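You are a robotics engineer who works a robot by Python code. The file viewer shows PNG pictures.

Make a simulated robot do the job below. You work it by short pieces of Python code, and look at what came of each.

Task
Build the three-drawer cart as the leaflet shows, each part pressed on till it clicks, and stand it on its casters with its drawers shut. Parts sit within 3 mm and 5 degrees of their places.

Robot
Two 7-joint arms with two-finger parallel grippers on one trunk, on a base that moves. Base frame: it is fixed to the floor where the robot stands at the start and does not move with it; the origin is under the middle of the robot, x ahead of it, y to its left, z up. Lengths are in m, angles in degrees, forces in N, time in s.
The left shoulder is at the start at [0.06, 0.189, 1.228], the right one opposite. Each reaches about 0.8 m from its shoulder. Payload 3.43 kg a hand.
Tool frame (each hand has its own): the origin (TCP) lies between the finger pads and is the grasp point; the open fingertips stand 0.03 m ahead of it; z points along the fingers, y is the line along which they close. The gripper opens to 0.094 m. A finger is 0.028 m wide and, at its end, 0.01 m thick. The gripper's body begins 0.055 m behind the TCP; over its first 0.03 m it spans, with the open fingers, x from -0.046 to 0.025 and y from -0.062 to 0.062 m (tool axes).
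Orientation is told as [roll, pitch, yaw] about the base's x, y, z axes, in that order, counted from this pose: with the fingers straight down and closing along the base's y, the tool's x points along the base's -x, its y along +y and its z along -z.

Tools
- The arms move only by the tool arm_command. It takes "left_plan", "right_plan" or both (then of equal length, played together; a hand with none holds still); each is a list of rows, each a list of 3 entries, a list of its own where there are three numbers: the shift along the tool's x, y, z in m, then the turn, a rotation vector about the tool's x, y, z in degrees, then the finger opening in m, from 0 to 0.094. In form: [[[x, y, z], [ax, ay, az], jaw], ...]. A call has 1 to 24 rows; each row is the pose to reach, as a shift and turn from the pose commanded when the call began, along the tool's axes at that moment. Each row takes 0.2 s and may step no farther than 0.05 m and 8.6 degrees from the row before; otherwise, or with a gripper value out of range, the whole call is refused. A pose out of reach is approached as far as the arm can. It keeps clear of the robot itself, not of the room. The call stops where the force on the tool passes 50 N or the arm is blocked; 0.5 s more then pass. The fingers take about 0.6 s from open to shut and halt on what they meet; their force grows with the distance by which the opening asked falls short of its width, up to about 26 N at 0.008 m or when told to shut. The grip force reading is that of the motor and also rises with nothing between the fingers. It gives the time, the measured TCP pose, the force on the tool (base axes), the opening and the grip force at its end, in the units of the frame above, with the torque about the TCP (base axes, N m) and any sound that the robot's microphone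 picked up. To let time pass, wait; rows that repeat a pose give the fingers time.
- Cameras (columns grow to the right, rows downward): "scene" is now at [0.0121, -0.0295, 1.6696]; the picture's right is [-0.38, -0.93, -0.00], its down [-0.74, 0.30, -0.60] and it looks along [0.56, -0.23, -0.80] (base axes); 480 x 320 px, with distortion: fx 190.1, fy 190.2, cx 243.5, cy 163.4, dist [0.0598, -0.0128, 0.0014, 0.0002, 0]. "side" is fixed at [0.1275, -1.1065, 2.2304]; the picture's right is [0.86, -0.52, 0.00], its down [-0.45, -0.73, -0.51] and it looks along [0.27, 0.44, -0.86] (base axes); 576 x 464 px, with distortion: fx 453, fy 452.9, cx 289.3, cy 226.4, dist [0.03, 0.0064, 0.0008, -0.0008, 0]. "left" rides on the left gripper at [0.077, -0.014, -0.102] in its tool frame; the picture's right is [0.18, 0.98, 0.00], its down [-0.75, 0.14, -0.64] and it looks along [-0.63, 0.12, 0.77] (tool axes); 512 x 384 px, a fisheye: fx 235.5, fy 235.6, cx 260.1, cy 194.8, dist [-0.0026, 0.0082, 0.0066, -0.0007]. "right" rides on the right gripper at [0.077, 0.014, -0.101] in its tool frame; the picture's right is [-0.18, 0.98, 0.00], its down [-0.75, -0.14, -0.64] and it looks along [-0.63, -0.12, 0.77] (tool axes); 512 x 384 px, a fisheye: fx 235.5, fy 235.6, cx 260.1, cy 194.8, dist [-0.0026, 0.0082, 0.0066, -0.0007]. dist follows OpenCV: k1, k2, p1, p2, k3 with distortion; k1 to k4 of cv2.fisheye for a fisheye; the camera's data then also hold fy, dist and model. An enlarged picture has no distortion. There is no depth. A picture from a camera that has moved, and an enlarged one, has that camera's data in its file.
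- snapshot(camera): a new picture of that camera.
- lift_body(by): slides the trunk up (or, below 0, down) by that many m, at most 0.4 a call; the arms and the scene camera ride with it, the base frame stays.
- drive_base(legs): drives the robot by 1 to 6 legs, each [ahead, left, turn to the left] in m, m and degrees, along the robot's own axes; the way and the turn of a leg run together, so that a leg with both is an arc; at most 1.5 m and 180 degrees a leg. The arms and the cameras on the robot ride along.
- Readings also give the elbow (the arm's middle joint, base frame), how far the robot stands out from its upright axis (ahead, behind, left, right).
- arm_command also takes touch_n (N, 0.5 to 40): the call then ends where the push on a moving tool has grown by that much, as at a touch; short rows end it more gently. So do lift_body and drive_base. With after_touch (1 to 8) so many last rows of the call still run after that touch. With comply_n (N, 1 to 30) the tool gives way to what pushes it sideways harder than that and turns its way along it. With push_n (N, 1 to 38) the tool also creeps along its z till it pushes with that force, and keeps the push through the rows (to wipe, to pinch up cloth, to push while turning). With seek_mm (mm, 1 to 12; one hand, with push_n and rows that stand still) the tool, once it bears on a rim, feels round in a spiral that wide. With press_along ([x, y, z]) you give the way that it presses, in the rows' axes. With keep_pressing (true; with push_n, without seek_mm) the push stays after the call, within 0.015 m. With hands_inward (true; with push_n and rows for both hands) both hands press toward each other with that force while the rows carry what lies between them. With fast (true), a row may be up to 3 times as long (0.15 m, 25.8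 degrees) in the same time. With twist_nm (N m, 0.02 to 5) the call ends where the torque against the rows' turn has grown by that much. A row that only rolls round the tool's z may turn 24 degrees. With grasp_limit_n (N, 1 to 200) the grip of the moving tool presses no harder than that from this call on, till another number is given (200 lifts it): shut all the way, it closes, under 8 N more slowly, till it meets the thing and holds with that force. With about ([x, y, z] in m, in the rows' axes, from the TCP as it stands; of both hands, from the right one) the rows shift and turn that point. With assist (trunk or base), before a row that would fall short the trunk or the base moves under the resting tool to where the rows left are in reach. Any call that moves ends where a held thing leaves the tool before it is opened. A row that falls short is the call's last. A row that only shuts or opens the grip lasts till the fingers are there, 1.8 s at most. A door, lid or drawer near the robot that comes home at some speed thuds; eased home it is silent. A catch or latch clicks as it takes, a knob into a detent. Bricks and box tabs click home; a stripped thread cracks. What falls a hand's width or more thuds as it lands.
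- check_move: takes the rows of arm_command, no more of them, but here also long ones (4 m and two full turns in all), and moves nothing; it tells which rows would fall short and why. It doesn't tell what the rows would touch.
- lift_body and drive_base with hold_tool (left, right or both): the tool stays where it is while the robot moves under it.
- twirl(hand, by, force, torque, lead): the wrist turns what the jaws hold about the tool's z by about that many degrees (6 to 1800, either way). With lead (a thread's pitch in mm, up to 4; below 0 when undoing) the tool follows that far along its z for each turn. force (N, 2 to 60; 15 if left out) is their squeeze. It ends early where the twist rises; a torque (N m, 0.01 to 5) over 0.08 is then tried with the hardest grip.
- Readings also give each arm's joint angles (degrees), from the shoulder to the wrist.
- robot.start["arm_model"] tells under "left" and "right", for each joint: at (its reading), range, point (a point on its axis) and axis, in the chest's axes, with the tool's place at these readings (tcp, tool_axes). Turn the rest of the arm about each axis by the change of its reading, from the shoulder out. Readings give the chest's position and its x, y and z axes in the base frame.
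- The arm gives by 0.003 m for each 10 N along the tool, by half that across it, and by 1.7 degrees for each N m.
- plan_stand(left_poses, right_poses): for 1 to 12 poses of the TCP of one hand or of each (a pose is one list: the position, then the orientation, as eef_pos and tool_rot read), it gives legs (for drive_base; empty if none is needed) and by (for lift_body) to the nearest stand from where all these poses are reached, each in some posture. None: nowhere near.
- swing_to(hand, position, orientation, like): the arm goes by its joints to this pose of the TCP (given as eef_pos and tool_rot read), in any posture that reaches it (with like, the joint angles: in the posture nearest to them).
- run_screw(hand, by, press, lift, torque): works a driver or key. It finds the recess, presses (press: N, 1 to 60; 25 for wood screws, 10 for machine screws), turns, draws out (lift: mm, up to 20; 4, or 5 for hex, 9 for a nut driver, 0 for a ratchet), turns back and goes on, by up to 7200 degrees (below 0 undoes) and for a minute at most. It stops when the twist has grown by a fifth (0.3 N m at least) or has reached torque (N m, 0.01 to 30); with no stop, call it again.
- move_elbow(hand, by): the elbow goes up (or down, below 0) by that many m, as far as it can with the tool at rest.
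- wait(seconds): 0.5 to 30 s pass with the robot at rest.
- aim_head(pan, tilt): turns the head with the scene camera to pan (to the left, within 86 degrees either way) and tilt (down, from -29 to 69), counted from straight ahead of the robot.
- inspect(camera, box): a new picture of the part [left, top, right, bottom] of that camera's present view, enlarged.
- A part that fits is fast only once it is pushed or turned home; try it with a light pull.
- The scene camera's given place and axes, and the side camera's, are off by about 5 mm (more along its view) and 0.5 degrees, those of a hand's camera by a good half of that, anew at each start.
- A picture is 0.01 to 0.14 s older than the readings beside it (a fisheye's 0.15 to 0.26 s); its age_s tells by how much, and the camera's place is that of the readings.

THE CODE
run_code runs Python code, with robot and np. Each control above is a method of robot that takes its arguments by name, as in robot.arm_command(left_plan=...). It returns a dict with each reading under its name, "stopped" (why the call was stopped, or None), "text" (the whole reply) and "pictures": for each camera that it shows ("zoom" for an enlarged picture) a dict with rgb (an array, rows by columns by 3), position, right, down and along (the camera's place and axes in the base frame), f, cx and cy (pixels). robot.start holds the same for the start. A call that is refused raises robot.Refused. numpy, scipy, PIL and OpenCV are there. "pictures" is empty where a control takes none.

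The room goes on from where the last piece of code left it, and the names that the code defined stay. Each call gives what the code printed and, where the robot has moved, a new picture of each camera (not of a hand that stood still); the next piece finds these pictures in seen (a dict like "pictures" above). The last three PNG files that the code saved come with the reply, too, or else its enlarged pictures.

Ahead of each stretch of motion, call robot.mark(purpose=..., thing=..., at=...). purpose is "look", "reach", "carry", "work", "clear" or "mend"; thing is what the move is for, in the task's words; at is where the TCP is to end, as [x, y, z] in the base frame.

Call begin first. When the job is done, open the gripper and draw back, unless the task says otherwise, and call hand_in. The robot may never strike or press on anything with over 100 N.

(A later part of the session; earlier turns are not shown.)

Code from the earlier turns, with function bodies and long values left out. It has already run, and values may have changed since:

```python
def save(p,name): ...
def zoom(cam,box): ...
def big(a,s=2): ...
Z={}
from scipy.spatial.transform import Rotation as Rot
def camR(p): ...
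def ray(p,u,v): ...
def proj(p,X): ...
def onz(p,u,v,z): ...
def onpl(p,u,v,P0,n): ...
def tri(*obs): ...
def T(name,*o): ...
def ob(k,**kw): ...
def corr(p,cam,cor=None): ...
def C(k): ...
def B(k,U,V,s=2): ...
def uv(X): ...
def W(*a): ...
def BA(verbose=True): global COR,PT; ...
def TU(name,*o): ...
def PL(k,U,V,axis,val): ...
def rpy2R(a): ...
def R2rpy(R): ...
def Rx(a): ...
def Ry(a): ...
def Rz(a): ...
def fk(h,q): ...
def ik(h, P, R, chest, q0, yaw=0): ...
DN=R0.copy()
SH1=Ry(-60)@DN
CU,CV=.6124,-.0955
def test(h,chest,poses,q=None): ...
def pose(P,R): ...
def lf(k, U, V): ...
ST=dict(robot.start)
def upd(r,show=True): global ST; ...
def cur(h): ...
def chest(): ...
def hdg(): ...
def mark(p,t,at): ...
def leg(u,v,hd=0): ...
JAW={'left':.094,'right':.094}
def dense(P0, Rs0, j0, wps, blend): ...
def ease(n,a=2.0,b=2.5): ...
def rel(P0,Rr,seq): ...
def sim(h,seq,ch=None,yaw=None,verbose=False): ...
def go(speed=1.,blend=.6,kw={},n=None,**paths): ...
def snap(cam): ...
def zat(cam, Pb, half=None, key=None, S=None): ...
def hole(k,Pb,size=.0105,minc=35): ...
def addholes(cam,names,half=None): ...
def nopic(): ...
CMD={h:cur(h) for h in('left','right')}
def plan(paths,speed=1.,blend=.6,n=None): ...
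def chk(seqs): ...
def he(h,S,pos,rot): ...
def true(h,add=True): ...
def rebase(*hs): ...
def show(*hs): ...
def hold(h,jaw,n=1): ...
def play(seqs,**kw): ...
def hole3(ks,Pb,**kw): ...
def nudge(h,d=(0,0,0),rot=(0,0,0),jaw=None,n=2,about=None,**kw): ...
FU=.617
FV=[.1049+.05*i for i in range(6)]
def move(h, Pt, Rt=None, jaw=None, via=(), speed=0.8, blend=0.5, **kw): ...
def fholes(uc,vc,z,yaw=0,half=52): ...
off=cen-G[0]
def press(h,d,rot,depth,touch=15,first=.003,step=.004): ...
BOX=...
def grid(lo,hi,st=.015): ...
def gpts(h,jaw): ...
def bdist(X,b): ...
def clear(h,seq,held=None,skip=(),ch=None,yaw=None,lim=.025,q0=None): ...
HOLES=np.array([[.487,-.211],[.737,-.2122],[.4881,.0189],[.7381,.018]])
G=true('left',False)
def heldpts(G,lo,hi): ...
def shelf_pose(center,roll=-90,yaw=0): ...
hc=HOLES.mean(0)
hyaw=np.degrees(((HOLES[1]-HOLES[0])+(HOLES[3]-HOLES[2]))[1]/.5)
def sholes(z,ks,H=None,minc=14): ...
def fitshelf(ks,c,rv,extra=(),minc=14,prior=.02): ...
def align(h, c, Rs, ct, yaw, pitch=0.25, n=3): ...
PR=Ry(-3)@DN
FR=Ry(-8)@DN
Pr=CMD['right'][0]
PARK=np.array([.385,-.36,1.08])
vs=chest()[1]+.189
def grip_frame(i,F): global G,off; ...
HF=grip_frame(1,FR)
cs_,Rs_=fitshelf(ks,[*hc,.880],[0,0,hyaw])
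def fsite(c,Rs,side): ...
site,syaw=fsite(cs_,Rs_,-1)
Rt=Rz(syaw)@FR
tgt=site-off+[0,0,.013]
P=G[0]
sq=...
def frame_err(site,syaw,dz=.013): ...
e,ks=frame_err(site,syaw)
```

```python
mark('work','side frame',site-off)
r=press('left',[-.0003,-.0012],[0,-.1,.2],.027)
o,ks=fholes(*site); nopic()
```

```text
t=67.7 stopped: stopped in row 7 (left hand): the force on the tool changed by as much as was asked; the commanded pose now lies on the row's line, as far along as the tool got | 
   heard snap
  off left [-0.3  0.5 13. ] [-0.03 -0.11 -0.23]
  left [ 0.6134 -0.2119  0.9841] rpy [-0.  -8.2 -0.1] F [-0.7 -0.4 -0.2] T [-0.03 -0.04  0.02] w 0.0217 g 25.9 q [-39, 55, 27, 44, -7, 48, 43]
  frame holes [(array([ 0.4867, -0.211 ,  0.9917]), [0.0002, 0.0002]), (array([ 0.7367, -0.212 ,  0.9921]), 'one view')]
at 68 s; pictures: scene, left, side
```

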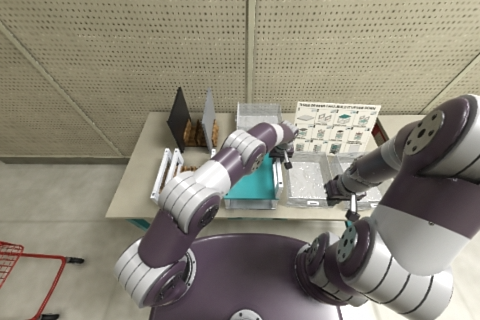

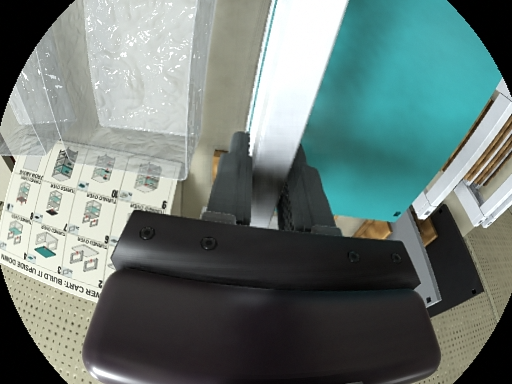

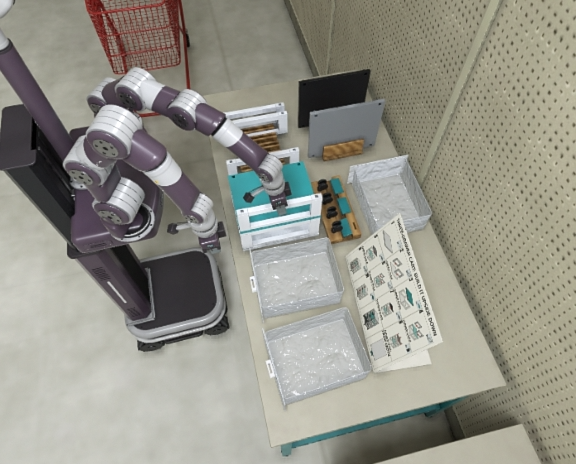

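```python
def play(seqs,**kw):
    n=len(next(iter(seqs.values()))); k=int(np.ceil(n/24)); cuts=np.linspace(0,n,k+1).round().astype(int)
    for a,b in zip(cuts[:-1],cuts[1:]):
        r=upd(robot.arm_command(**{h+'_plan':rel(*CMD[h],s[a:b]) for h,s in seqs.items()},**kw))
        for h,s in seqs.items():
            Pt,Rt_=s[b-1][:2]; JAW[h]=s[b-1][2]; P,R=true(h); e=P-Pt; er=Rot.from_matrix(R@Rt_.T).as_rotvec()
            print('  off',h,(e*1000).round(1),np.degrees(er).round(2))
            if r['stopped'] or 'push_n' in kw or 'comply_n' in kw or np.linalg.norm(e)>.012: CMD[h]=(P,R)
            else: CMD[h]=(Pt+.3*e,Rot.from_rotvec(.3*er).as_matrix()@Rt_)
        if r['stopped']: break
    return r
def route(paths,held={},speed=.85,blend=.5,skip=(),dry=False,pre={},lim=.025,**kw):
    sq=plan(paths,speed,blend)
    for h in sq: clear(h,sq[h],held.get(h),skip,lim=lim)
    t=chk(sq)
    if dry: return sq
    assert 'every row' in t
    r=play(sq,**kw); show(*sq); return r
def grip_frame(i,F):
    global G,off
    P,_=true('left',False); assert abs(P[1]-FV[i])<.006,P
    play({'left':hold('left',0.)}); show('left')
    G=true('left',False); o,_=fholes(FU,FV[i],.863)
    off=np.array([FU,FV[i],.8633])-G[0]; off[1]=0; BOX.pop('f%d'%i); print('frame top centre from TCP',off)
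    assert .019<ST['left_width']<.025
    return heldpts(G,[.473,G[0][1]-.009,.743],[.761,G[0][1]+.009,.863])
BOX['fr']=([.468,-.221,.88],[.758,-.202,.992])
P,R=CMD['left']; mark('clear','side frame',P+[0,0,.055])
play({'left':hold('left',.042)})
mark('reach','side frame',[FU,FV[0],.856])
route({'left':[(P+[0,0,.056],R),(P+[0,.07,.056],FR),([FU,FV[0],.98],FR),([FU,FV[0],.90],FR),([FU,FV[0],.856],FR)]},speed=.8)
HF=grip_frame(0,FR)
ks=[zat('side',[CU,-.10,.87],half=58),zat('scene',[CU,-.10,.89],half=48)]
hl=[hole3(ks,[*a,.8797],minc=14) for a in HOLES[2:]]; hr=[hole3(ks,[*a,.992]) for a in HOLES[:2]]; print(hl,hr)
nopic()
```

```text
t=68.2 stopped: None | 
  off left [ 0.1 -0.1 -0.1] [ 0.05  0.05 -0.  ]
 clear left 15 rows; ik 0.0 end q [-3. 50. 46. 59. -1. 17.  3.] min|q6| 17.0 max dq 6.0 {('finger', 'fr'): (0.011, 1), ('finger', 'f0'): (0.01, 13)}
 check: every row is in reach
t=72.2 stopped: None | 
  off left [-1.2 -0.5 -2.8] [0.01 0.3  0.28]
  left [0.6158 0.1044 0.8532] rpy [ 0.  -7.7  0.3] F [ 0.3 -0.5 -0.5] T [ 0.03 -0.01  0.02] w 0.0419 g 0.0 q [-3, 52, 42, 64, -1, 16, 4]
t=73.3 stopped: None | 
  off left [-1.1 -0.7 -1.8] [0.04 0.26 0.2 ]
  left [0.6155 0.104  0.8534] rpy [ 0.  -7.6  0.3] F [-0.1 -0.  -0.6] T [ 0.01 -0.02 -0.01] w 0.0218 g 26.0 q [-3, 52, 42, 64, -1, 16, 4]
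  frame holes [(array([0.4913, 0.1035, 0.8634]), [0.0001, 0.0001]), (array([0.7415, 0.1038, 0.863 ]), 'one view')]
frame top centre from TCP [0.0015 0.     0.0099]
[(array([0.4874, 0.0188, 0.8797]), 'one view'), (array([0.7373, 0.0184, 0.8797]), [0.0001, 0.0001])] [(array([ 0.4867, -0.2109,  0.9919]), [0.0003, 0.0003]), (array([ 0.7366, -0.2119,  0.992 ]), 'one view')]
at 73 s; pictures: scene, left, side
```

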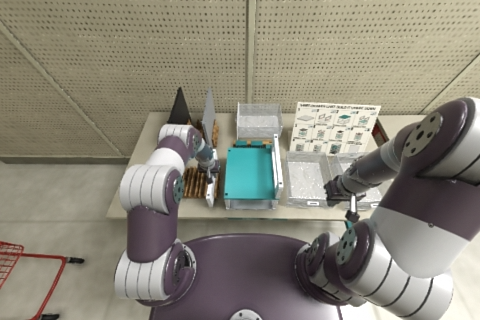

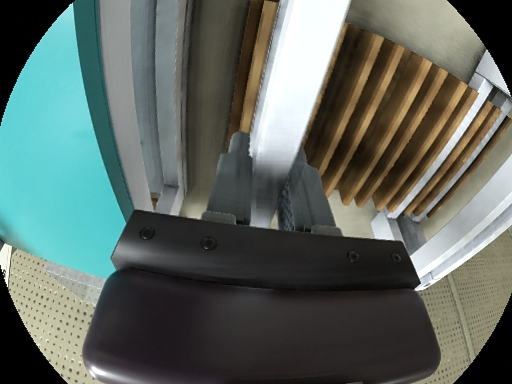

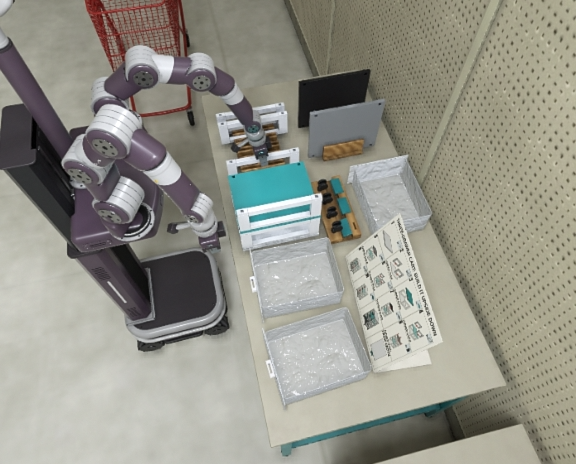

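```python
site=np.array([.6123,.0186,.992]); syaw=-.15
Rt=Rz(syaw)@Rz(-.1)@G[1]; tgt=site-off+[0,0,.013]; P=G[0]
mark('carry','side frame',site-off)
route({'left':[(P+[0,0,.05],G[1]),(P+[0,-.02,.155],G[1]),(tgt+[0,.01,.035],Rt),(tgt,Rt)]},{'left':HF},speed=.8)
e,ks=frame_err(site,syaw); nopic()
```

```text
clear left 8 rows; ik 0.0 end q [-15.  31.  38.  75.  -4.  29.  17.] min|q6| 17.0 max dq 6.0 {('held', 'table'): (0.022, 0), ('held', 'frack'): (-0.023, 0), ('held', 'cart'): (0.005, 7)}
 check: every row is in reach
t=75.4 stopped: None | 
  off left [-2.9  2.2  0.5] [-0.08  0.09  0.36]
  left [0.6079 0.0208 0.9956] rpy [-0.  -7.6  0.4] F [-0.7  0.1 -0.8] T [0. 0. 0.] w 0.0218 g 26.1 q [-14, 30, 38, 76, -4, 28, 17]
  frame holes [(array([0.485 , 0.0197, 1.0046]), [0.0002, 0.0002]), (array([0.7349, 0.0196, 1.005 ]), 'one view')]
  peg errors mm [array([-2.4,  0.6, 12.6]), array([-2.6,  0.9, 13.3])] tilt [-0.08  0.09  0.11]
at 75 s; pictures: scene, left, side
```

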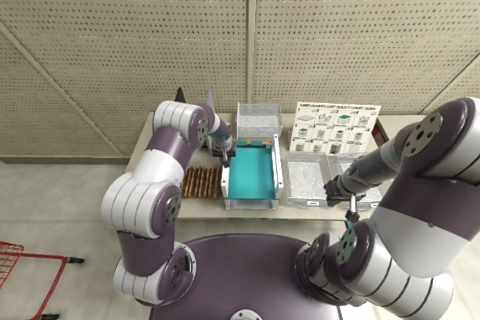

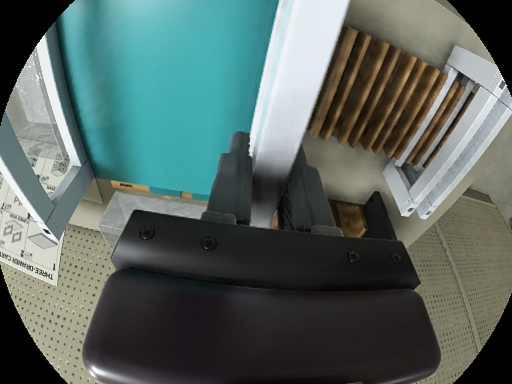

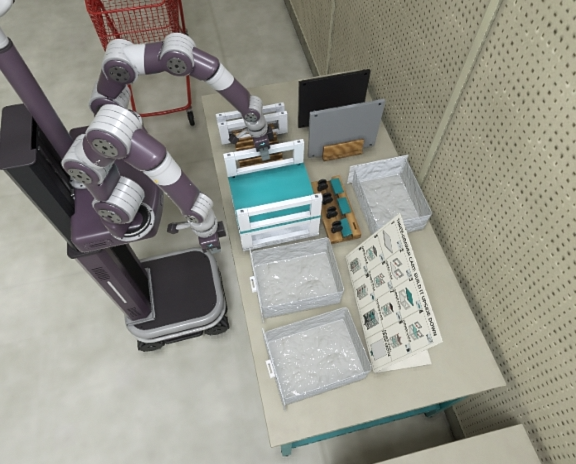

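```python
mark('work','side frame',site-off)
r=press('left',[.0017,-.0002],[0,0,0],.026)
o,ks=fholes(*site); o2,ks=fholes(.6117,-.2114,.992); nopic()
```

```text
t=77.3 stopped: stopped in row 7 (left hand): the force on the tool changed by as much as was asked; the commanded pose now lies on the row's line, as far along as the tool got | 
   heard snap
  off left [ 1.4 -0.8 12.3] [-0.08 -0.15 -0.03]
  left [0.613  0.0182 0.9815] rpy [-0.1 -7.8  0.1] F [-1.   1.2  3. ] T [-0.09 -0.12 -0.2 ] w 0.0217 g 25.6 q [-14, 33, 38, 74, -4, 27, 17]
  frame holes [(array([0.4891, 0.0179, 0.9918]), [0.0001, 0.0001]), (array([0.7391, 0.0172, 0.992 ]), 'one view')]
  frame holes [(array([ 0.488 , -0.2114,  0.9919]), [0.0001, 0.0001]), (array([ 0.738 , -0.2131,  0.9921]), [0.0001, 0.0001])]
at 77 s; pictures: scene, left, side
```

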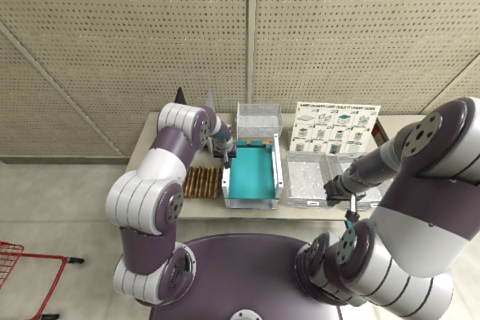

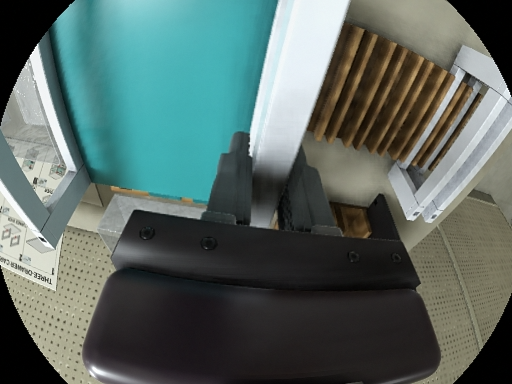

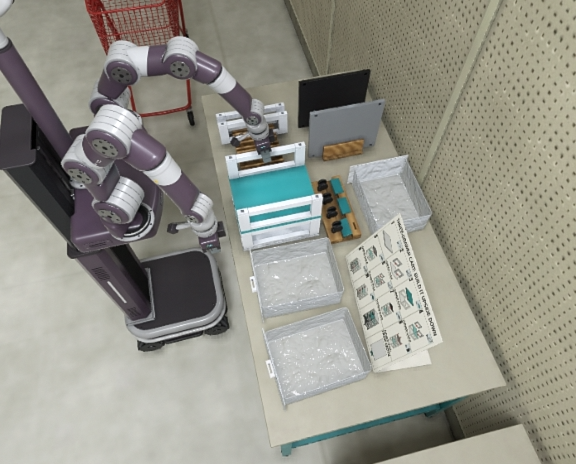

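```python
BOX['fl']=([.468,.008,.88],[.758,.028,.992])
P,R=CMD['left']; mark('clear','side frame',P+[0,0,.055])
play({'left':hold('left',.042)})
GT=np.array([.837,.1435,.876])
mark('reach','grey shelf',GT)
route({'left':[(P+[0,0,.056],R),([.625,vs-.03,1.04],FR),([.64,vs,1.02],Ry(-18)@DN),([.70,vs+.004,.975],Ry(-55)@DN),(GT-SH1[:,2]*.10,SH1),(GT-SH1[:,2]*.072,SH1)]},speed=.9)
k=zat('left',[.811,.1435,.876],half=80); save(big(Z[k]['rgb'],1.5),'a.png')
```

```text
t=77.8 stopped: None | 
  off left [ 0.4  1.2 -1. ] [ 0.08  0.03 -0.09]
 clear left 14 rows; ik 0.0 end q [  2.  61.  42.  53.  -5. -35.   2.] min|q6| 2.0 max dq 11.0 {('finger', 'fl'): (0.01, 1), ('finger', 'grey'): (0.007, 13)}
 check: every row is in reach
t=81.1 stopped: None | 
  off left [ 0.3  1.9 -3.5] [0.23 0.12 0.06]
  left [0.7749 0.1454 0.9085] rpy [  0.5 -59.9  -0.3] F [0.3 0.4 0.2] T [ 0.   -0.01 -0.02] w 0.0419 g 0.0 q [2, 61, 43, 52, -4, -35, 2]
at 81 s; pictures: scene, left, side, a.png
```

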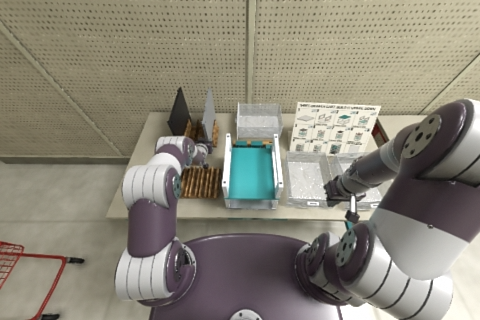

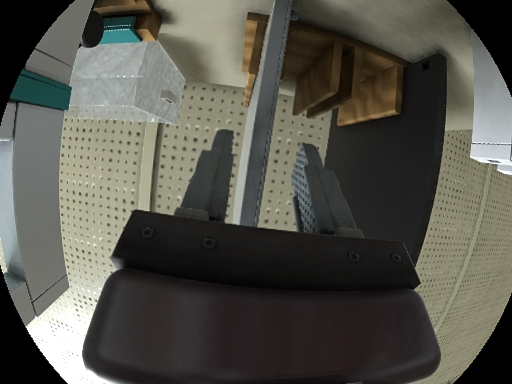

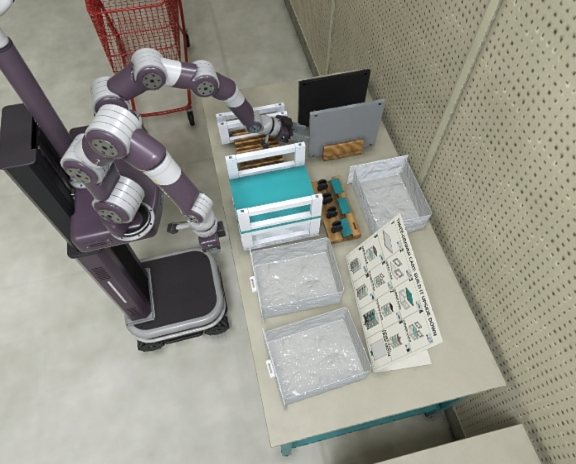

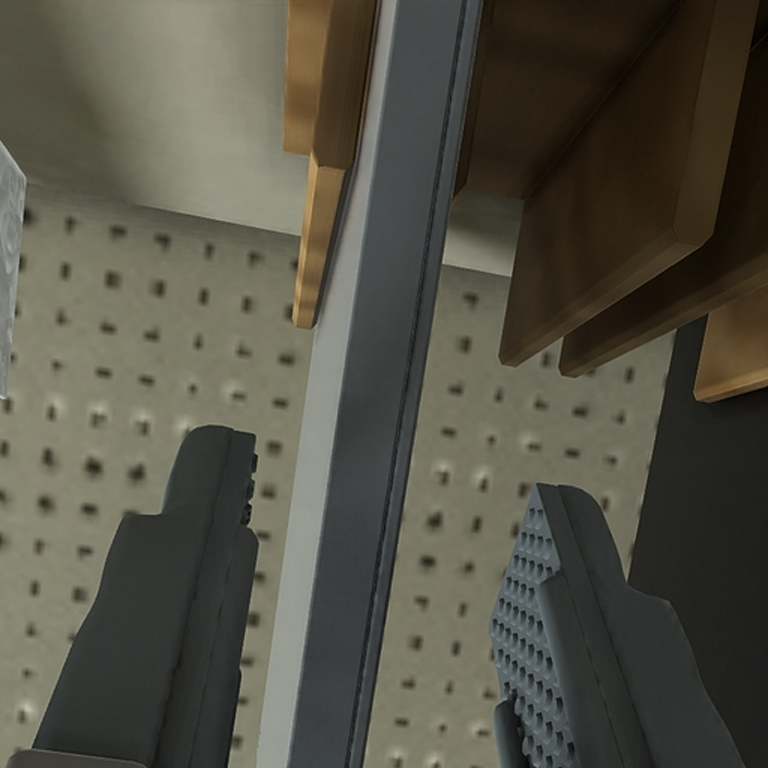

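```python
route({'left':[(GT,SH1)]},speed=.5,skip=['grey'])
play({'left':hold('left',0.)}); show('left')
G=true('left',False)
ks=[zat('side',[CU,-.10,.96],half=60),zat('scene',[CU,-.10,.99],half=54)]
H2=[hole3(ks,[*a,.992]) for a in HOLES]; print(H2)
HOLES=np.array([x[0][:2] for x in H2]); hc=HOLES.mean(0); hyaw=np.degrees(((HOLES[1]-HOLES[0])+(HOLES[3]-HOLES[2]))[1]/.5); print(hc,hyaw)
BOX.pop('grey'); BOX['cart']=([.468,-.223,.74],[.758,.029,.992]); BOX.pop('fl'); BOX.pop('fr')
cS=np.array([.956,G[0][1],.876]); HS=heldpts(G,cS-[.145,.007,.125],cS+[.145,.015,.125]); inS=G[1].T@(cS-G[0])
end=shelf_pose([hc[0],hc[1],.992+.007+.02],-90,hyaw+3)
w2=[shelf_pose([.83,.135,1.10],-15),shelf_pose([.68,.06,1.16],-60),(end[0]+[.01,.02,.06],end[1]),end]
keep=CMD['left']; CMD['left']=(keep[0]+[0,0,.125],keep[1])
sq=plan({'left':w2},speed=.85); clear('left',sq['left'],HS,ch=chest()+[0,0,.125]); CMD['left']=keep; nopic()
```

```text
clear left 5 rows; ik 0.0 end q [  2.  84.  25.  33.  -6. -22.   4.] min|q6| 22.0 max dq 6.0 {}
 check: every row is in reach
t=82.6 stopped: None | 
  off left [-2.7 -2.4 -0.9] [ 0.25  0.11 -0.03]
  left [0.8343 0.1411 0.8751] rpy [  0.5 -59.9  -0.5] F [-0.6  0.   0.3] T [0.02 0.01 0.02] w 0.0419 g 0.0 q [2, 83, 26, 33, -5, -22, 3]
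t=83.3 stopped: None | 
  off left [-2.   0.1 -0.5] [-0.13  0.17  0.12]
  left [0.8342 0.1429 0.8752] rpy [ -0.1 -59.8   0.2] F [-0.2  0.6  0.1] T [ 0.06 -0.01  0.04] w 0.0181 g 26.3 q [2, 83, 26, 33, -6, -22, 4]
[(array([ 0.4879, -0.2114,  0.9919]), [0.0002, 0.0002]), (array([ 0.738, -0.213,  0.992]), [0.0002, 0.0002]), (array([0.489 , 0.018 , 0.9919]), [0.0001, 0.0001]), (array([0.739 , 0.0173, 0.9921]), [0.0001, 0.0001])]
[ 0.6135 -0.0973] -0.27462919011573195
 clear left 18 rows; ik 0.0 end q [ -43.   67.   67.   62.   16. -106.   95.] min|q6| 26.0 max dq 12.0 {('body', 'cart'): (0.011, 16), ('fore', 'chest'): (0.017, 17), ('finger', 'cart'): (0.011, 17), ('held', 'cart'): (0.012, 17)}
at 83 s; pictures: scene, left, side
```

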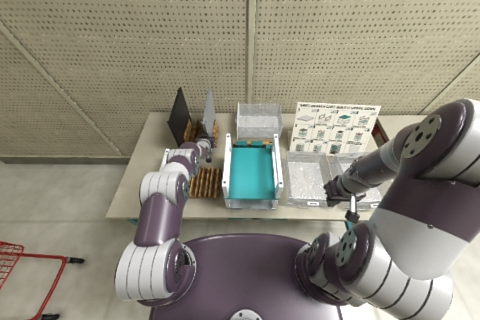

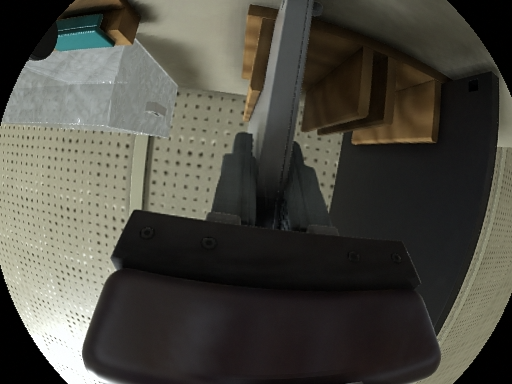

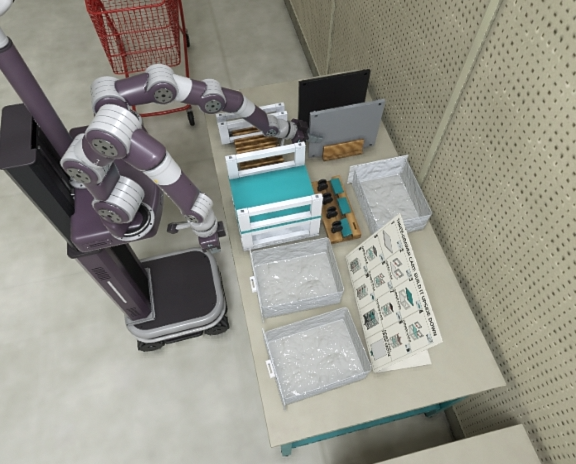

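```python
def lift(by,**kw):
    z0=chest()[2]; r=upd(robot.lift_body(by=float(by),**kw))
    for h in CMD:
        if kw.get('hold_tool') in(h,'both'): continue
        P,R=true(h); pred=CMD[h][0]+[0,0,by]; CMD[h]=(pred+.4*(P-pred),CMD[h][1]) if np.linalg.norm(P-pred)<.006 else (P,R)
    print('  chest',chest()); return r
e0=shelf_pose([hc[0],hc[1],.992+.007+.02],-90,hyaw); end=(e0[0],Rz(3)@e0[1])
w2=[shelf_pose([.83,.135,1.10],-15),shelf_pose([.68,.06,1.16],-60),(end[0]+[.01,.02,.06],end[1]),end]
mark('carry','grey shelf',end[0]-[0,0,.02])
lift(.125)
sq=plan({'left':w2},speed=.85); play(sq); show('left')
ks=[zat('side',[CU,-.10,1.0],half=64),zat('scene',[CU,-.10,1.02],half=50)]
save(big(Z[ks[0]]['rgb']),'a.png');save(big(Z[ks[1]]['rgb']),'b.png')
```

```text
t=85.3 stopped: None | 
  chest [ 0.1113 -0.0689  1.3604]
t=90.0 stopped: None | 
  off left [-0.3 -1.4 -1. ] [ 0.12  0.23 -0.14]
  left [ 0.4914 -0.0989  1.018 ] rpy [-89.7   0.1  62.4] F [-0.5 -0.1 -2.2] T [-0.03  0.35  0.01] w 0.0181 g 25.7 q [-42, 66, 69, 61, 14, -106, 94]
at 90 s; pictures: scene, right, left, side, a.png, b.png
```

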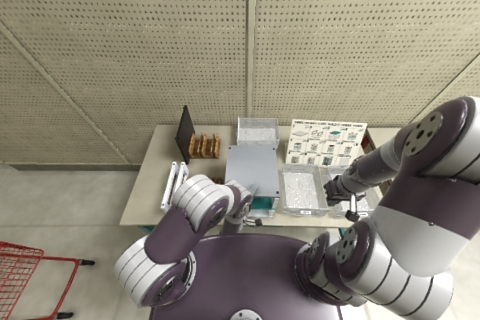

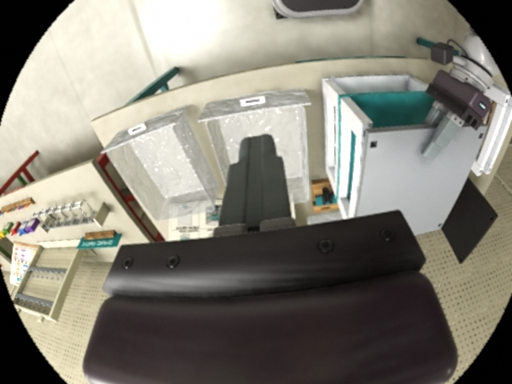

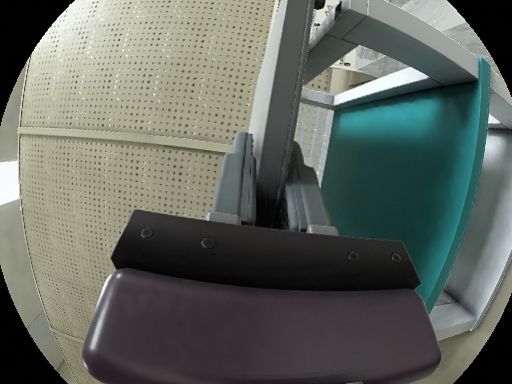

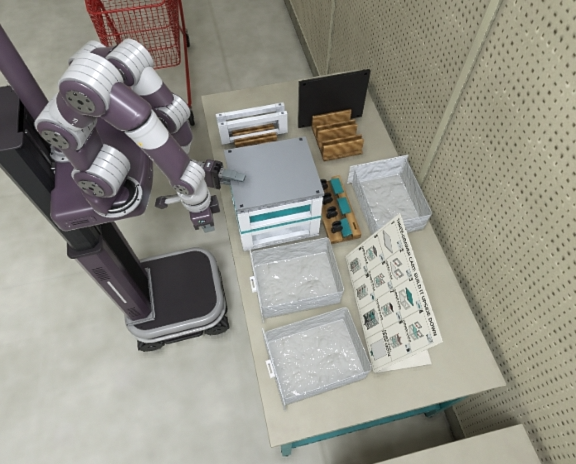

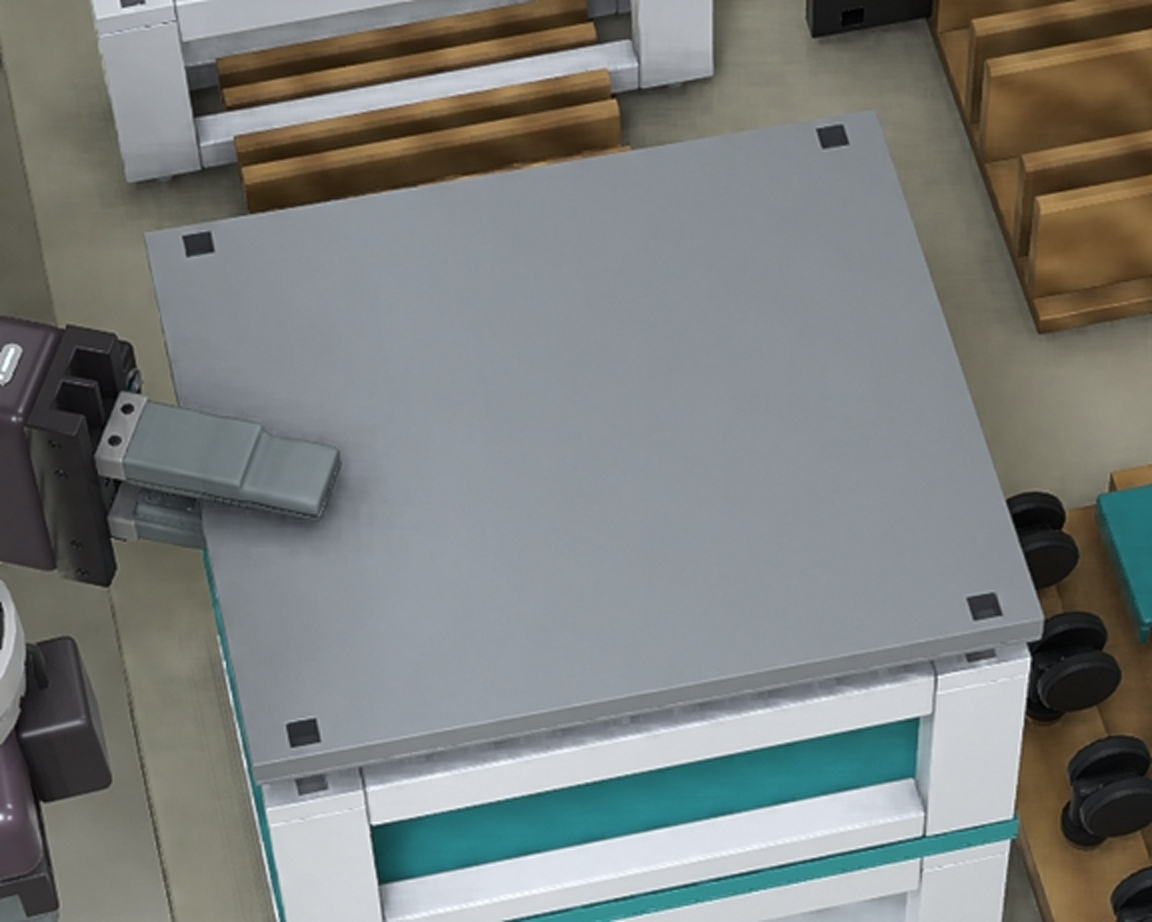

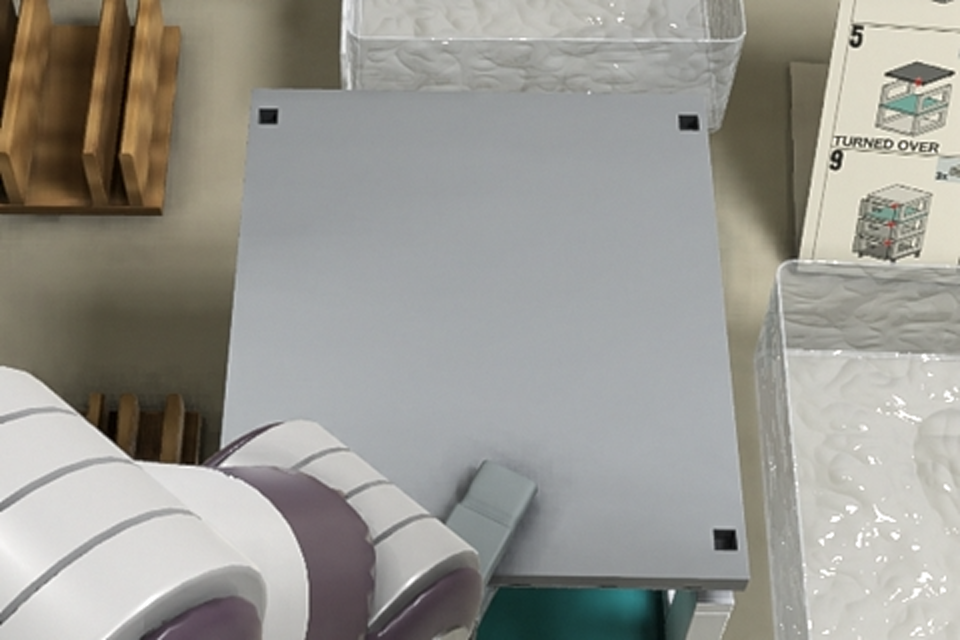

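```python
cs_,Rs_=fitshelf(ks,[hc[0],hc[1],1.025],[0,.5,hyaw])
d,rot=align('left',cs_,Rs_,[*hc,1.006+.0125],hyaw,pitch=.4)
assert np.linalg.norm(d)<.015
nudge('left',d,rot,n=2)
ks=[zat('side',[CU,-.10,1.0],half=64),zat('scene',[CU,-.10,1.02],half=50)]
cs_,Rs_=fitshelf(ks,[*hc,1.0185],[0,.4,hyaw]); print(hc,hyaw); nopic()
```

```text
shelf [ 0.6143 -0.0991  1.0231] rot [-0.1   0.66 -0.64] n [('side', 0), ('side', 1), ('side', 2), ('side', 3), ('scene', 0), ('scene', 1), ('scene', 3)] res 1.3 sd [0.1 0.1 0.2] [0.08 0.08 0.04]
  correction [-0.8  1.  -5.2] [ 0.1  -0.26  0.37]
t=90.7 stopped: None | 
  off left [ 0.4  0.9 -0.9] [0.   0.15 0.14]
  left [ 0.4912 -0.096   1.0126] rpy [-89.9  -0.1  63. ] F [-0.7  0.5 -2.6] T [0.01 0.3  0.03] w 0.0181 g 26.8 q [-42, 67, 69, 60, 15, -106, 94]
 shelf [ 0.6136 -0.095   1.0186] rot [-0.02  0.41 -0.23] n [('side', 0), ('side', 1), ('side', 2), ('side', 3), ('scene', 0), ('scene', 1), ('scene', 3)] res 2.0 sd [0.1 0.1 0.2] [0.08 0.08 0.04]
[ 0.6135 -0.0973] -0.27462919011573195
at 91 s; pictures: scene, left, side
```

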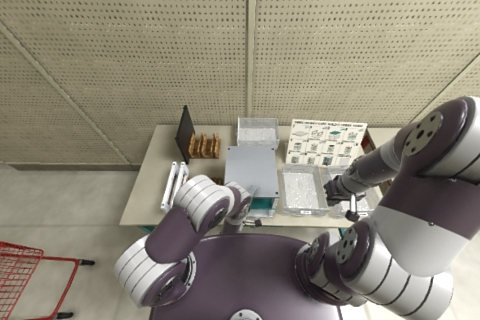

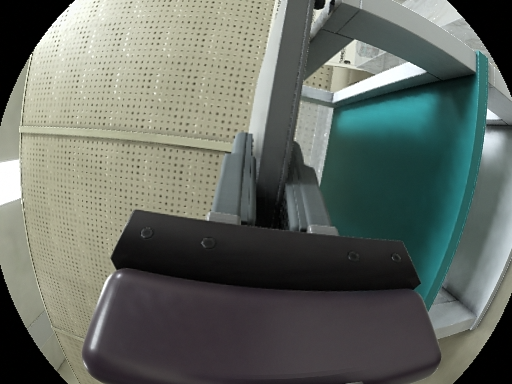

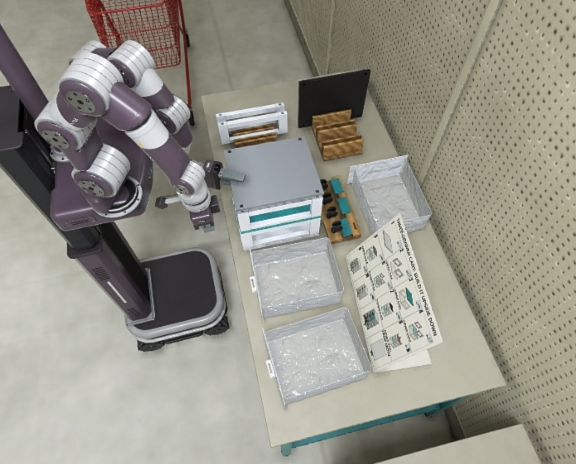

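```python
mark('work','grey shelf',[.491,-.098,.999])
r=press('left',[0,-.0018],[0,0,0],.024,touch=9,first=.002)
ks=[zat('side',[CU,-.10,1.0],half=64),zat('scene',[CU,-.10,1.02],half=50)]
cs_,Rs_=fitshelf(ks,[*hc,1.007],[0,0,hyaw]); nopic()
```

```text
t=92.2 stopped: stopped in row 5 (left hand): the force on the tool changed by as much as was asked; the commanded pose now lies on the row's line, as far along as the tool got | 
  off left [-0.1  0.7 17.2] [ 0.03  0.15 -0.05]
  left [ 0.4908 -0.0978  1.0065] rpy [-89.9  -0.1  62.8] F [ 0.7 -0.6 -4.2] T [-0.    0.38 -0.01] w 0.0181 g 25.6 q [-42, 69, 68, 59, 15, -106, 94]
 shelf [ 0.6127 -0.0973  1.0119] rot [-0.02  0.16 -0.21] n [('side', 0), ('side', 1), ('side', 2), ('side', 3), ('scene', 0), ('scene', 1), ('scene', 3)] res 1.4 sd [0.1 0.1 0.2] [0.08 0.08 0.04]
at 92 s; pictures: scene, left, side
```

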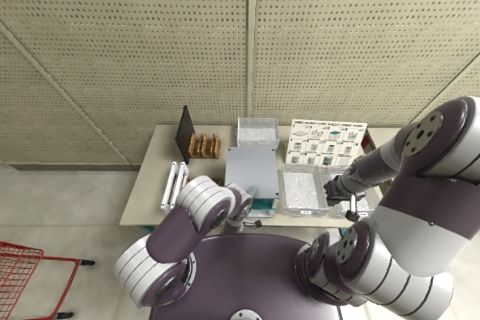

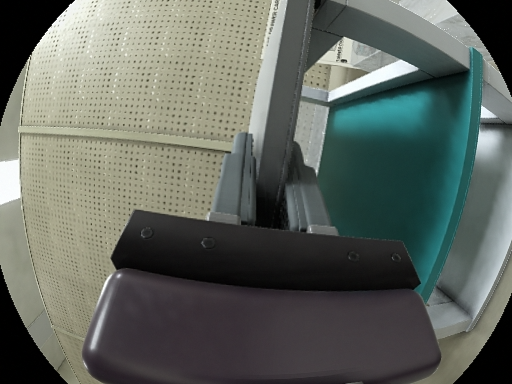

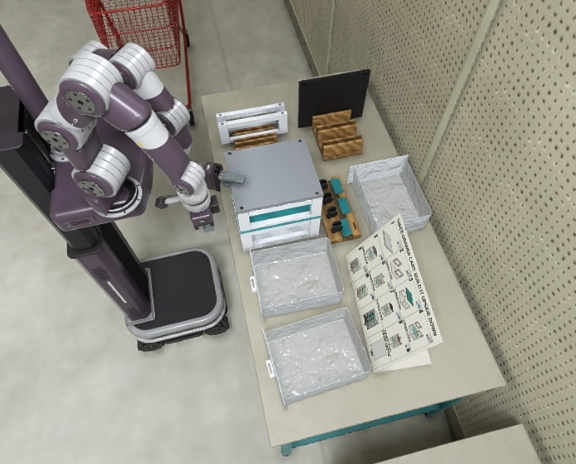

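```python
r=press('left',[.0005,0],[0,.2,0],.018,touch=17,first=.003,step=.003)
ks=[zat('side',[CU,-.10,1.0],half=64),zat('scene',[CU,-.10,1.02],half=50)]
cs_,Rs_=fitshelf(ks,[*hc,1.007],[0,0,hyaw]); nopic()
```

```text
t=93.8 stopped: stopped in row 5 (left hand): the force on the tool changed by as much as was asked; the commanded pose now lies on the row's line, as far along as the tool got | 
  off left [-1.4  0.7 10.6] [-0.09 -0.9   0.  ]
  left [ 0.4899 -0.0971  0.9991] rpy [-90.5  -0.3  62.8] F [-0.7 -0.2  1.2] T [0.01 0.08 0.01] w 0.0181 g 25.7 q [-42, 72, 67, 57, 15, -106, 94]
 shelf [ 0.613  -0.0972  1.0069] rot [-0.03 -0.5  -0.19] n [('side', 0), ('side', 1), ('side', 2), ('side', 3), ('scene', 0), ('scene', 1), ('scene', 3)] res 1.2 sd [0.1 0.1 0.2] [0.08 0.08 0.04]
at 94 s; pictures: scene, left, side
```

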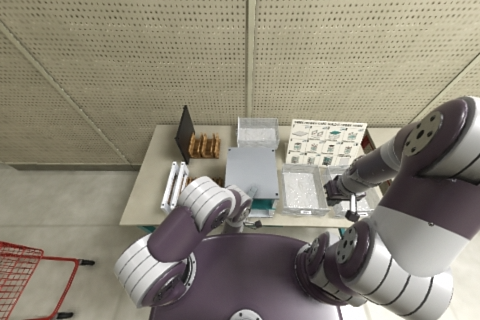

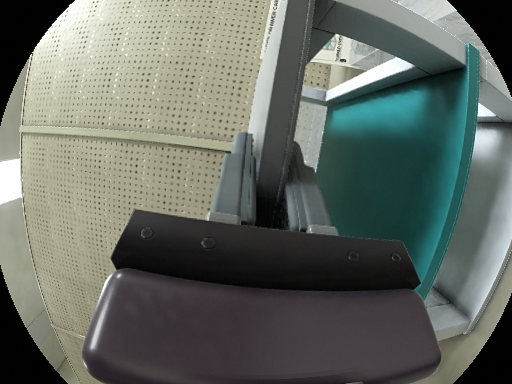

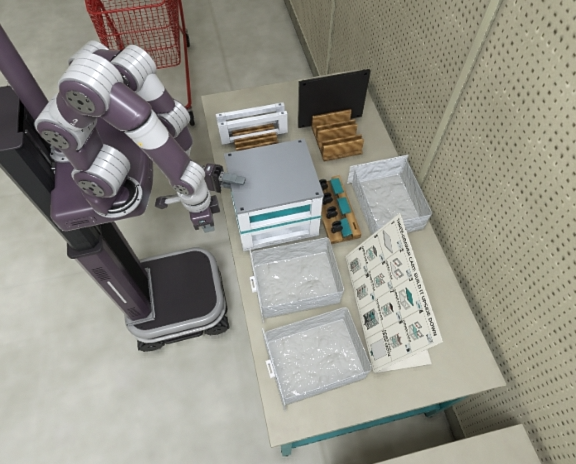

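```python
def finish_shelf(name,ztop,endL=None):
    global cs_,Rs_
    BOX['cart']=([.468,-.223,.74],[.758,.029,ztop])
    P,R=CMD['left']
    mark('clear',name,P+[-.07,.12,.06])
    play({'left':hold('left',.045)})
    outL=[(P+[-.03,.012,0],Rz(-8)@R,.05),(P+[-.068,.035,.0],Rz(-30)@R,.05),(P+[-.073,.12,.06],Rz(-30)@R,.045)]
    inR=[([.52,-.22,ztop+.15],PR,0.),([.63,-.097,ztop+.09],PR,0.),([.63,-.097,ztop+.043],PR,0.)]
    mark('reach',name,[.63,-.097,ztop+.032])
    route({'left':outL,'right':inR},speed=.8)
    mark('work',name,[.63,-.097,ztop+.032])
    r=press('right',[0,0],[0,0,0],.03,touch=22,first=.004)
    ks=[zat('side',[CU,-.10,ztop],half=68),zat('scene',[CU,-.10,ztop],half=52)]
    cs_,Rs_=fitshelf(ks,[*hc,ztop],[0,0,hyaw]); nopic()
finish_shelf('grey shelf',1.006)
```

```text
t=94.3 stopped: None | 
  off left [ 0.3 -1.  -0.3] [0.05 0.7  0.04]
 clear left 13 rows; ik 0.0 end q [ 28.  54.  78.  69. -86. -92.  69.] min|q6| 92.0 max dq 11.0 {('finger', 'cart'): (-0.04, 0), ('body', 'cart'): (0.021, 0), ('fore', 'chest'): (0.017, 1)}
 clear right 13 rows; ik 0.0 end q [-19.  55.  22.  68.  -2.  32.  21.] min|q6| 19.0 max dq 9.0 {('finger', 'cart'): (0.012, 12)}
 check: every row is in reach
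t=98.1 stopped: None | 
  off left [ 3.8  2.4 -0.8] [-0.14  0.46  0.17]
  off right [2.2 1.3 0.1] [ 0.02 -0.35 -0.07]
  left [0.4207 0.0253 1.0583] rpy [-90.4   0.2  33. ] F [-0.6 -0.3  0.1] T [ 0.01  0.   -0.01] w 0.0453 g 0.1 q [28, 52, 84, 64, -86, -92, 71]
  right [ 0.6322 -0.0957  1.0491] rpy [ 0.  -3.3 -0.1] F [-0.1  0.1  0.3] T [ 0.03 -0.02  0.  ] w 0.0001 g 20.1 q [-19, 54, 24, 67, -2, 32, 21]
t=99.9 stopped: stopped in row 6 (right hand): the force on the tool changed by as much as was asked; the commanded pose now lies on the row's line, as far along as the tool got | 
   heard snap
  off right [ 1.8  1.1 19.1] [ 0.07 -0.24 -0.04]
  right [ 0.6324 -0.0955  1.0382] rpy [ 0.1 -3.3 -0.1] F [1.6 0.1 3.1] T [ 0.01 -0.03  0.02] w 0.0001 g 20.5 q [-19, 56, 24, 66, -2, 31, 21]
 shelf [ 0.6128 -0.0973  1.0061] rot [-0.03 -0.07 -0.2 ] n [('side', 0), ('side', 1), ('side', 2), ('side', 3), ('scene', 0), ('scene', 3)] res 1.3 sd [0.1 0.2 0.3] [0.1  0.09 0.05]
at 100 s; pictures: scene, right, left, side
```

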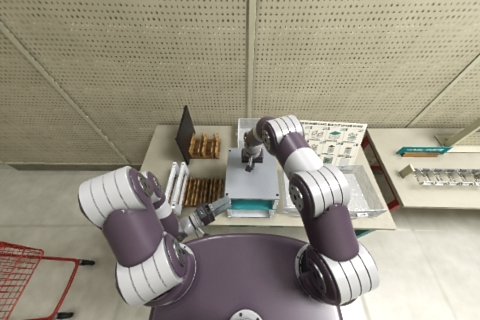

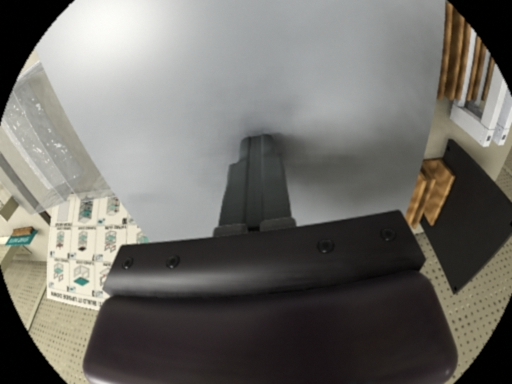

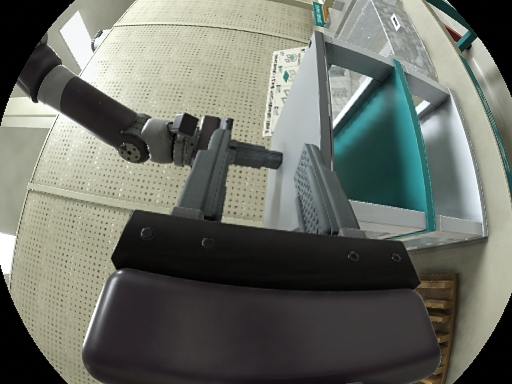

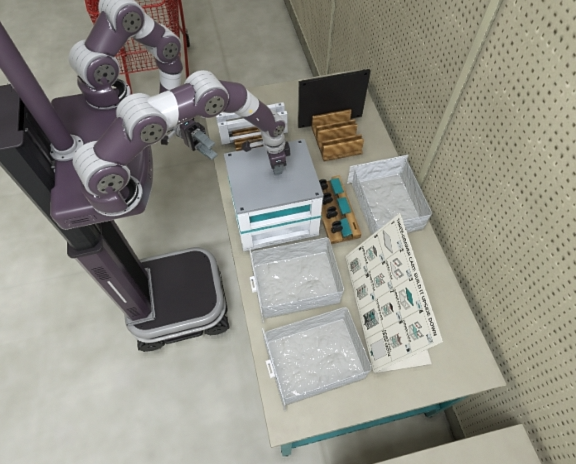

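```python
Pr=CMD['right'][0]; PARK=np.array([.385,-.36,1.21]); FR=Ry(-8)@DN
mark('reach','side frame',[FU,FV[4],.856])
paths={'left':[([.52,vs,1.10],Ry(-48)@DN,.042),([.59,vs,1.07],FR,.042),([FU,FV[4]-.01,.97],FR,.042),([FU,FV[4],.935],FR,.042),([FU,FV[4],.90],FR,.042)],
         'right':[(Pr+[0,0,.05],PR,0.),(PARK,PR,0.)]}
route(paths,speed=.95)
P,_=true('left',False); assert abs(P[1]-FV[4])<.006
route({'left':[([FU,FV[4],.856],FR)]},speed=.5)
HF=grip_frame(4,FR)
ks=[zat('side',[CU,-.10,1.0],half=64),zat('scene',[CU,-.10,1.0],half=50)]
cs_,Rs_=fitshelf(ks,[*hc,1.006],[0,0,hyaw])
site,syaw=fsite(cs_,Rs_,-1); Rt=Rz(syaw)@G[1]; tgt=site-off+[0,0,.013]; P=G[0]
paths={'left':[(P+[0,0,.06],G[1]),(P+[0,-.08,.22],G[1]),([.614,.08,1.155],G[1]),(tgt+[0,0,.03],Rt),(tgt,Rt)]}
sq=route(paths,{'left':HF},dry=True); nopic()
```

```text
clear left 25 rows; ik 0.0 end q [ 23.  74.  39.  34.   7.  25. -30.] min|q6| 3.0 max dq 12.0 {('fore', 'chest'): (0.021, 0), ('finger', 'f4'): (0.011, 24), ('finger', 'f5'): (0.009, 24)}
 clear right 25 rows; ik 0.0 end q [ 28.  -7.  34. 128.   4.  22. -31.] min|q6| 18.0 max dq 4.0 {('finger', 'cart'): (0.011, 0)}
 check: every row is in reach
t=103.6 stopped: None | 
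  off left [ 0.2 -0.2 -1. ] [-0.01  0.27  0.07]
  off right [-1.8 -2.6 -2.4] [ 0.04 -0.01 -0.06]
t=107.3 stopped: None | 
  off left [-0.8  1.8  1.3] [-0.19  0.33  0.12]
  off right [-2.4  0.1 -2.1] [ 0.03 -0.03 -0.04]
  left [0.6162 0.3067 0.9013] rpy [-0.2 -7.7  0.1] F [ 0.1 -0.4 -0.2] T [ 0.01  0.03 -0.03] w 0.0431 g 0.0 q [23, 74, 39, 34, 8, 26, -30]
  right [ 0.3826 -0.3599  1.2079] rpy [ 0. -3. -0.] F [1.3 0.4 0.6] T [-0.03  0.01  0.  ] w 0.0001 g 20.9 q [28, -8, 36, 128, 4, 21, -31]
 clear left 4 rows; ik 0.0 end q [ 23.  88.  32.  27.   7.  26. -30.] min|q6| 25.0 max dq 5.0 {('finger', 'f4'): (0.01, 2), ('finger', 'f5'): (0.002, 2)}
 check: every row is in reach
t=108.4 stopped: None | 
  off left [-0.3  2.6 -0.3] [-0.21  0.38  0.09]
  left [0.6167 0.3075 0.8557] rpy [-0.2 -7.6  0.1] F [-0.9  0.3 -0.6] T [0.02 0.01 0.01] w 0.0431 g 0.1 q [23, 88, 31, 27, 7, 27, -30]
t=109.0 stopped: None | 
  off left [ 0.5  0.3 -0.2] [ 0.29  0.23 -0.02]
  left [0.6174 0.3059 0.8557] rpy [ 0.2 -7.7 -0. ] F [ 0.8  0.7 -0.1] T [ 0.03  0.01 -0.02] w 0.022 g 25.8 q [23, 88, 31, 27, 6, 27, -29]
  frame holes [(array([0.492 , 0.3067, 0.8631]), [0.0001, 0.0001]), (array([0.742 , 0.3062, 0.8634]), [0.0, 0.0])]
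frame top centre from TCP [-0.0004  0.      0.0076]
 shelf [ 0.6128 -0.0972  1.006 ] rot [-0.02 -0.07 -0.2 ] n [('side', 0), ('side', 1), ('side', 2), ('side', 3), ('scene', 0), ('scene', 1), ('scene', 2), ('scene', 3)] res 1.2 sd [0.1 0.1 0.2] [0.08 0.08 0.04]
 clear left 20 rows; ik 0.0 end q [-40.  54.  29.  40.  -6.  51.  42.] min|q6| 24.0 max dq 11.0 {('finger', 'f5'): (0.024, 0), ('held', 'table'): (0.021, 0), ('held', 'frack'): (-0.023, 0), ('held', 'cart'): (0.005, 19)}
 check: every row is in reach
at 109 s; pictures: scene, right, left, side
```

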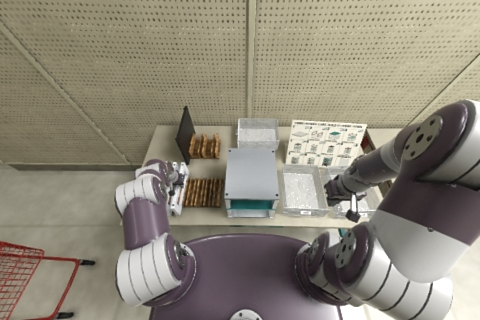

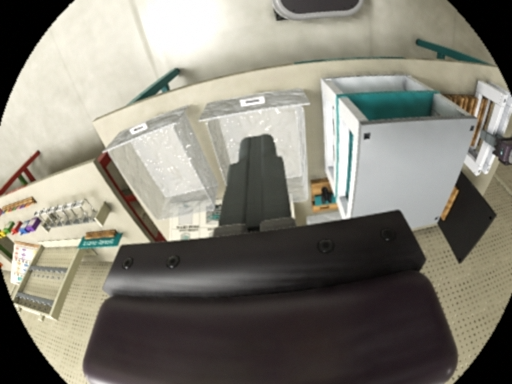

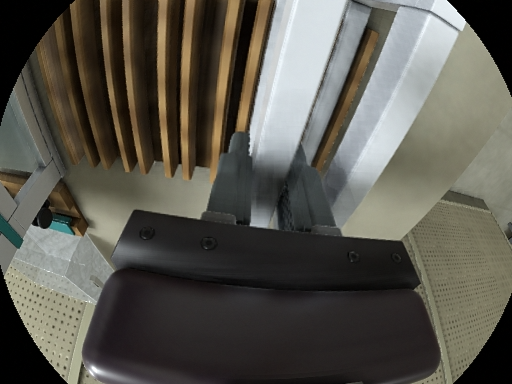

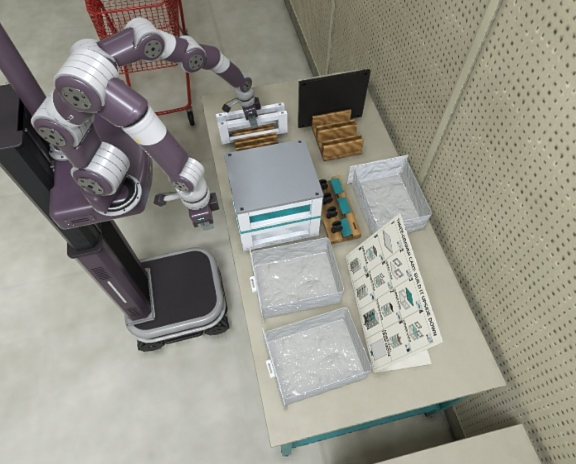

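```python
mark('carry','side frame',site-off)
play(sq); show('left')
e,ks=frame_err(site,syaw); nopic()
```

```text
t=114.1 stopped: None | 
  off left [-1.3  2.7 -1.7] [-0.02  0.03  0.19]
  left [ 0.6116 -0.2095  1.1222] rpy [ 0.2 -7.6 -0. ] F [-0.2 -0.2 -1.2] T [ 0.02 -0.02 -0.01] w 0.022 g 25.8 q [-39, 54, 27, 45, -6, 49, 42]
  frame holes [(array([ 0.4874, -0.2098,  1.1299]), [0.0004, 0.0004]), (array([ 0.7367, -0.2116,  1.1315]), 'one view')]
  peg errors mm [array([-0.1,  1.9, 11.4]), array([-0.3,  2.2, 11.3])] tilt [-0.02  0.03 -0.  ]
at 114 s; pictures: scene, left, side
```

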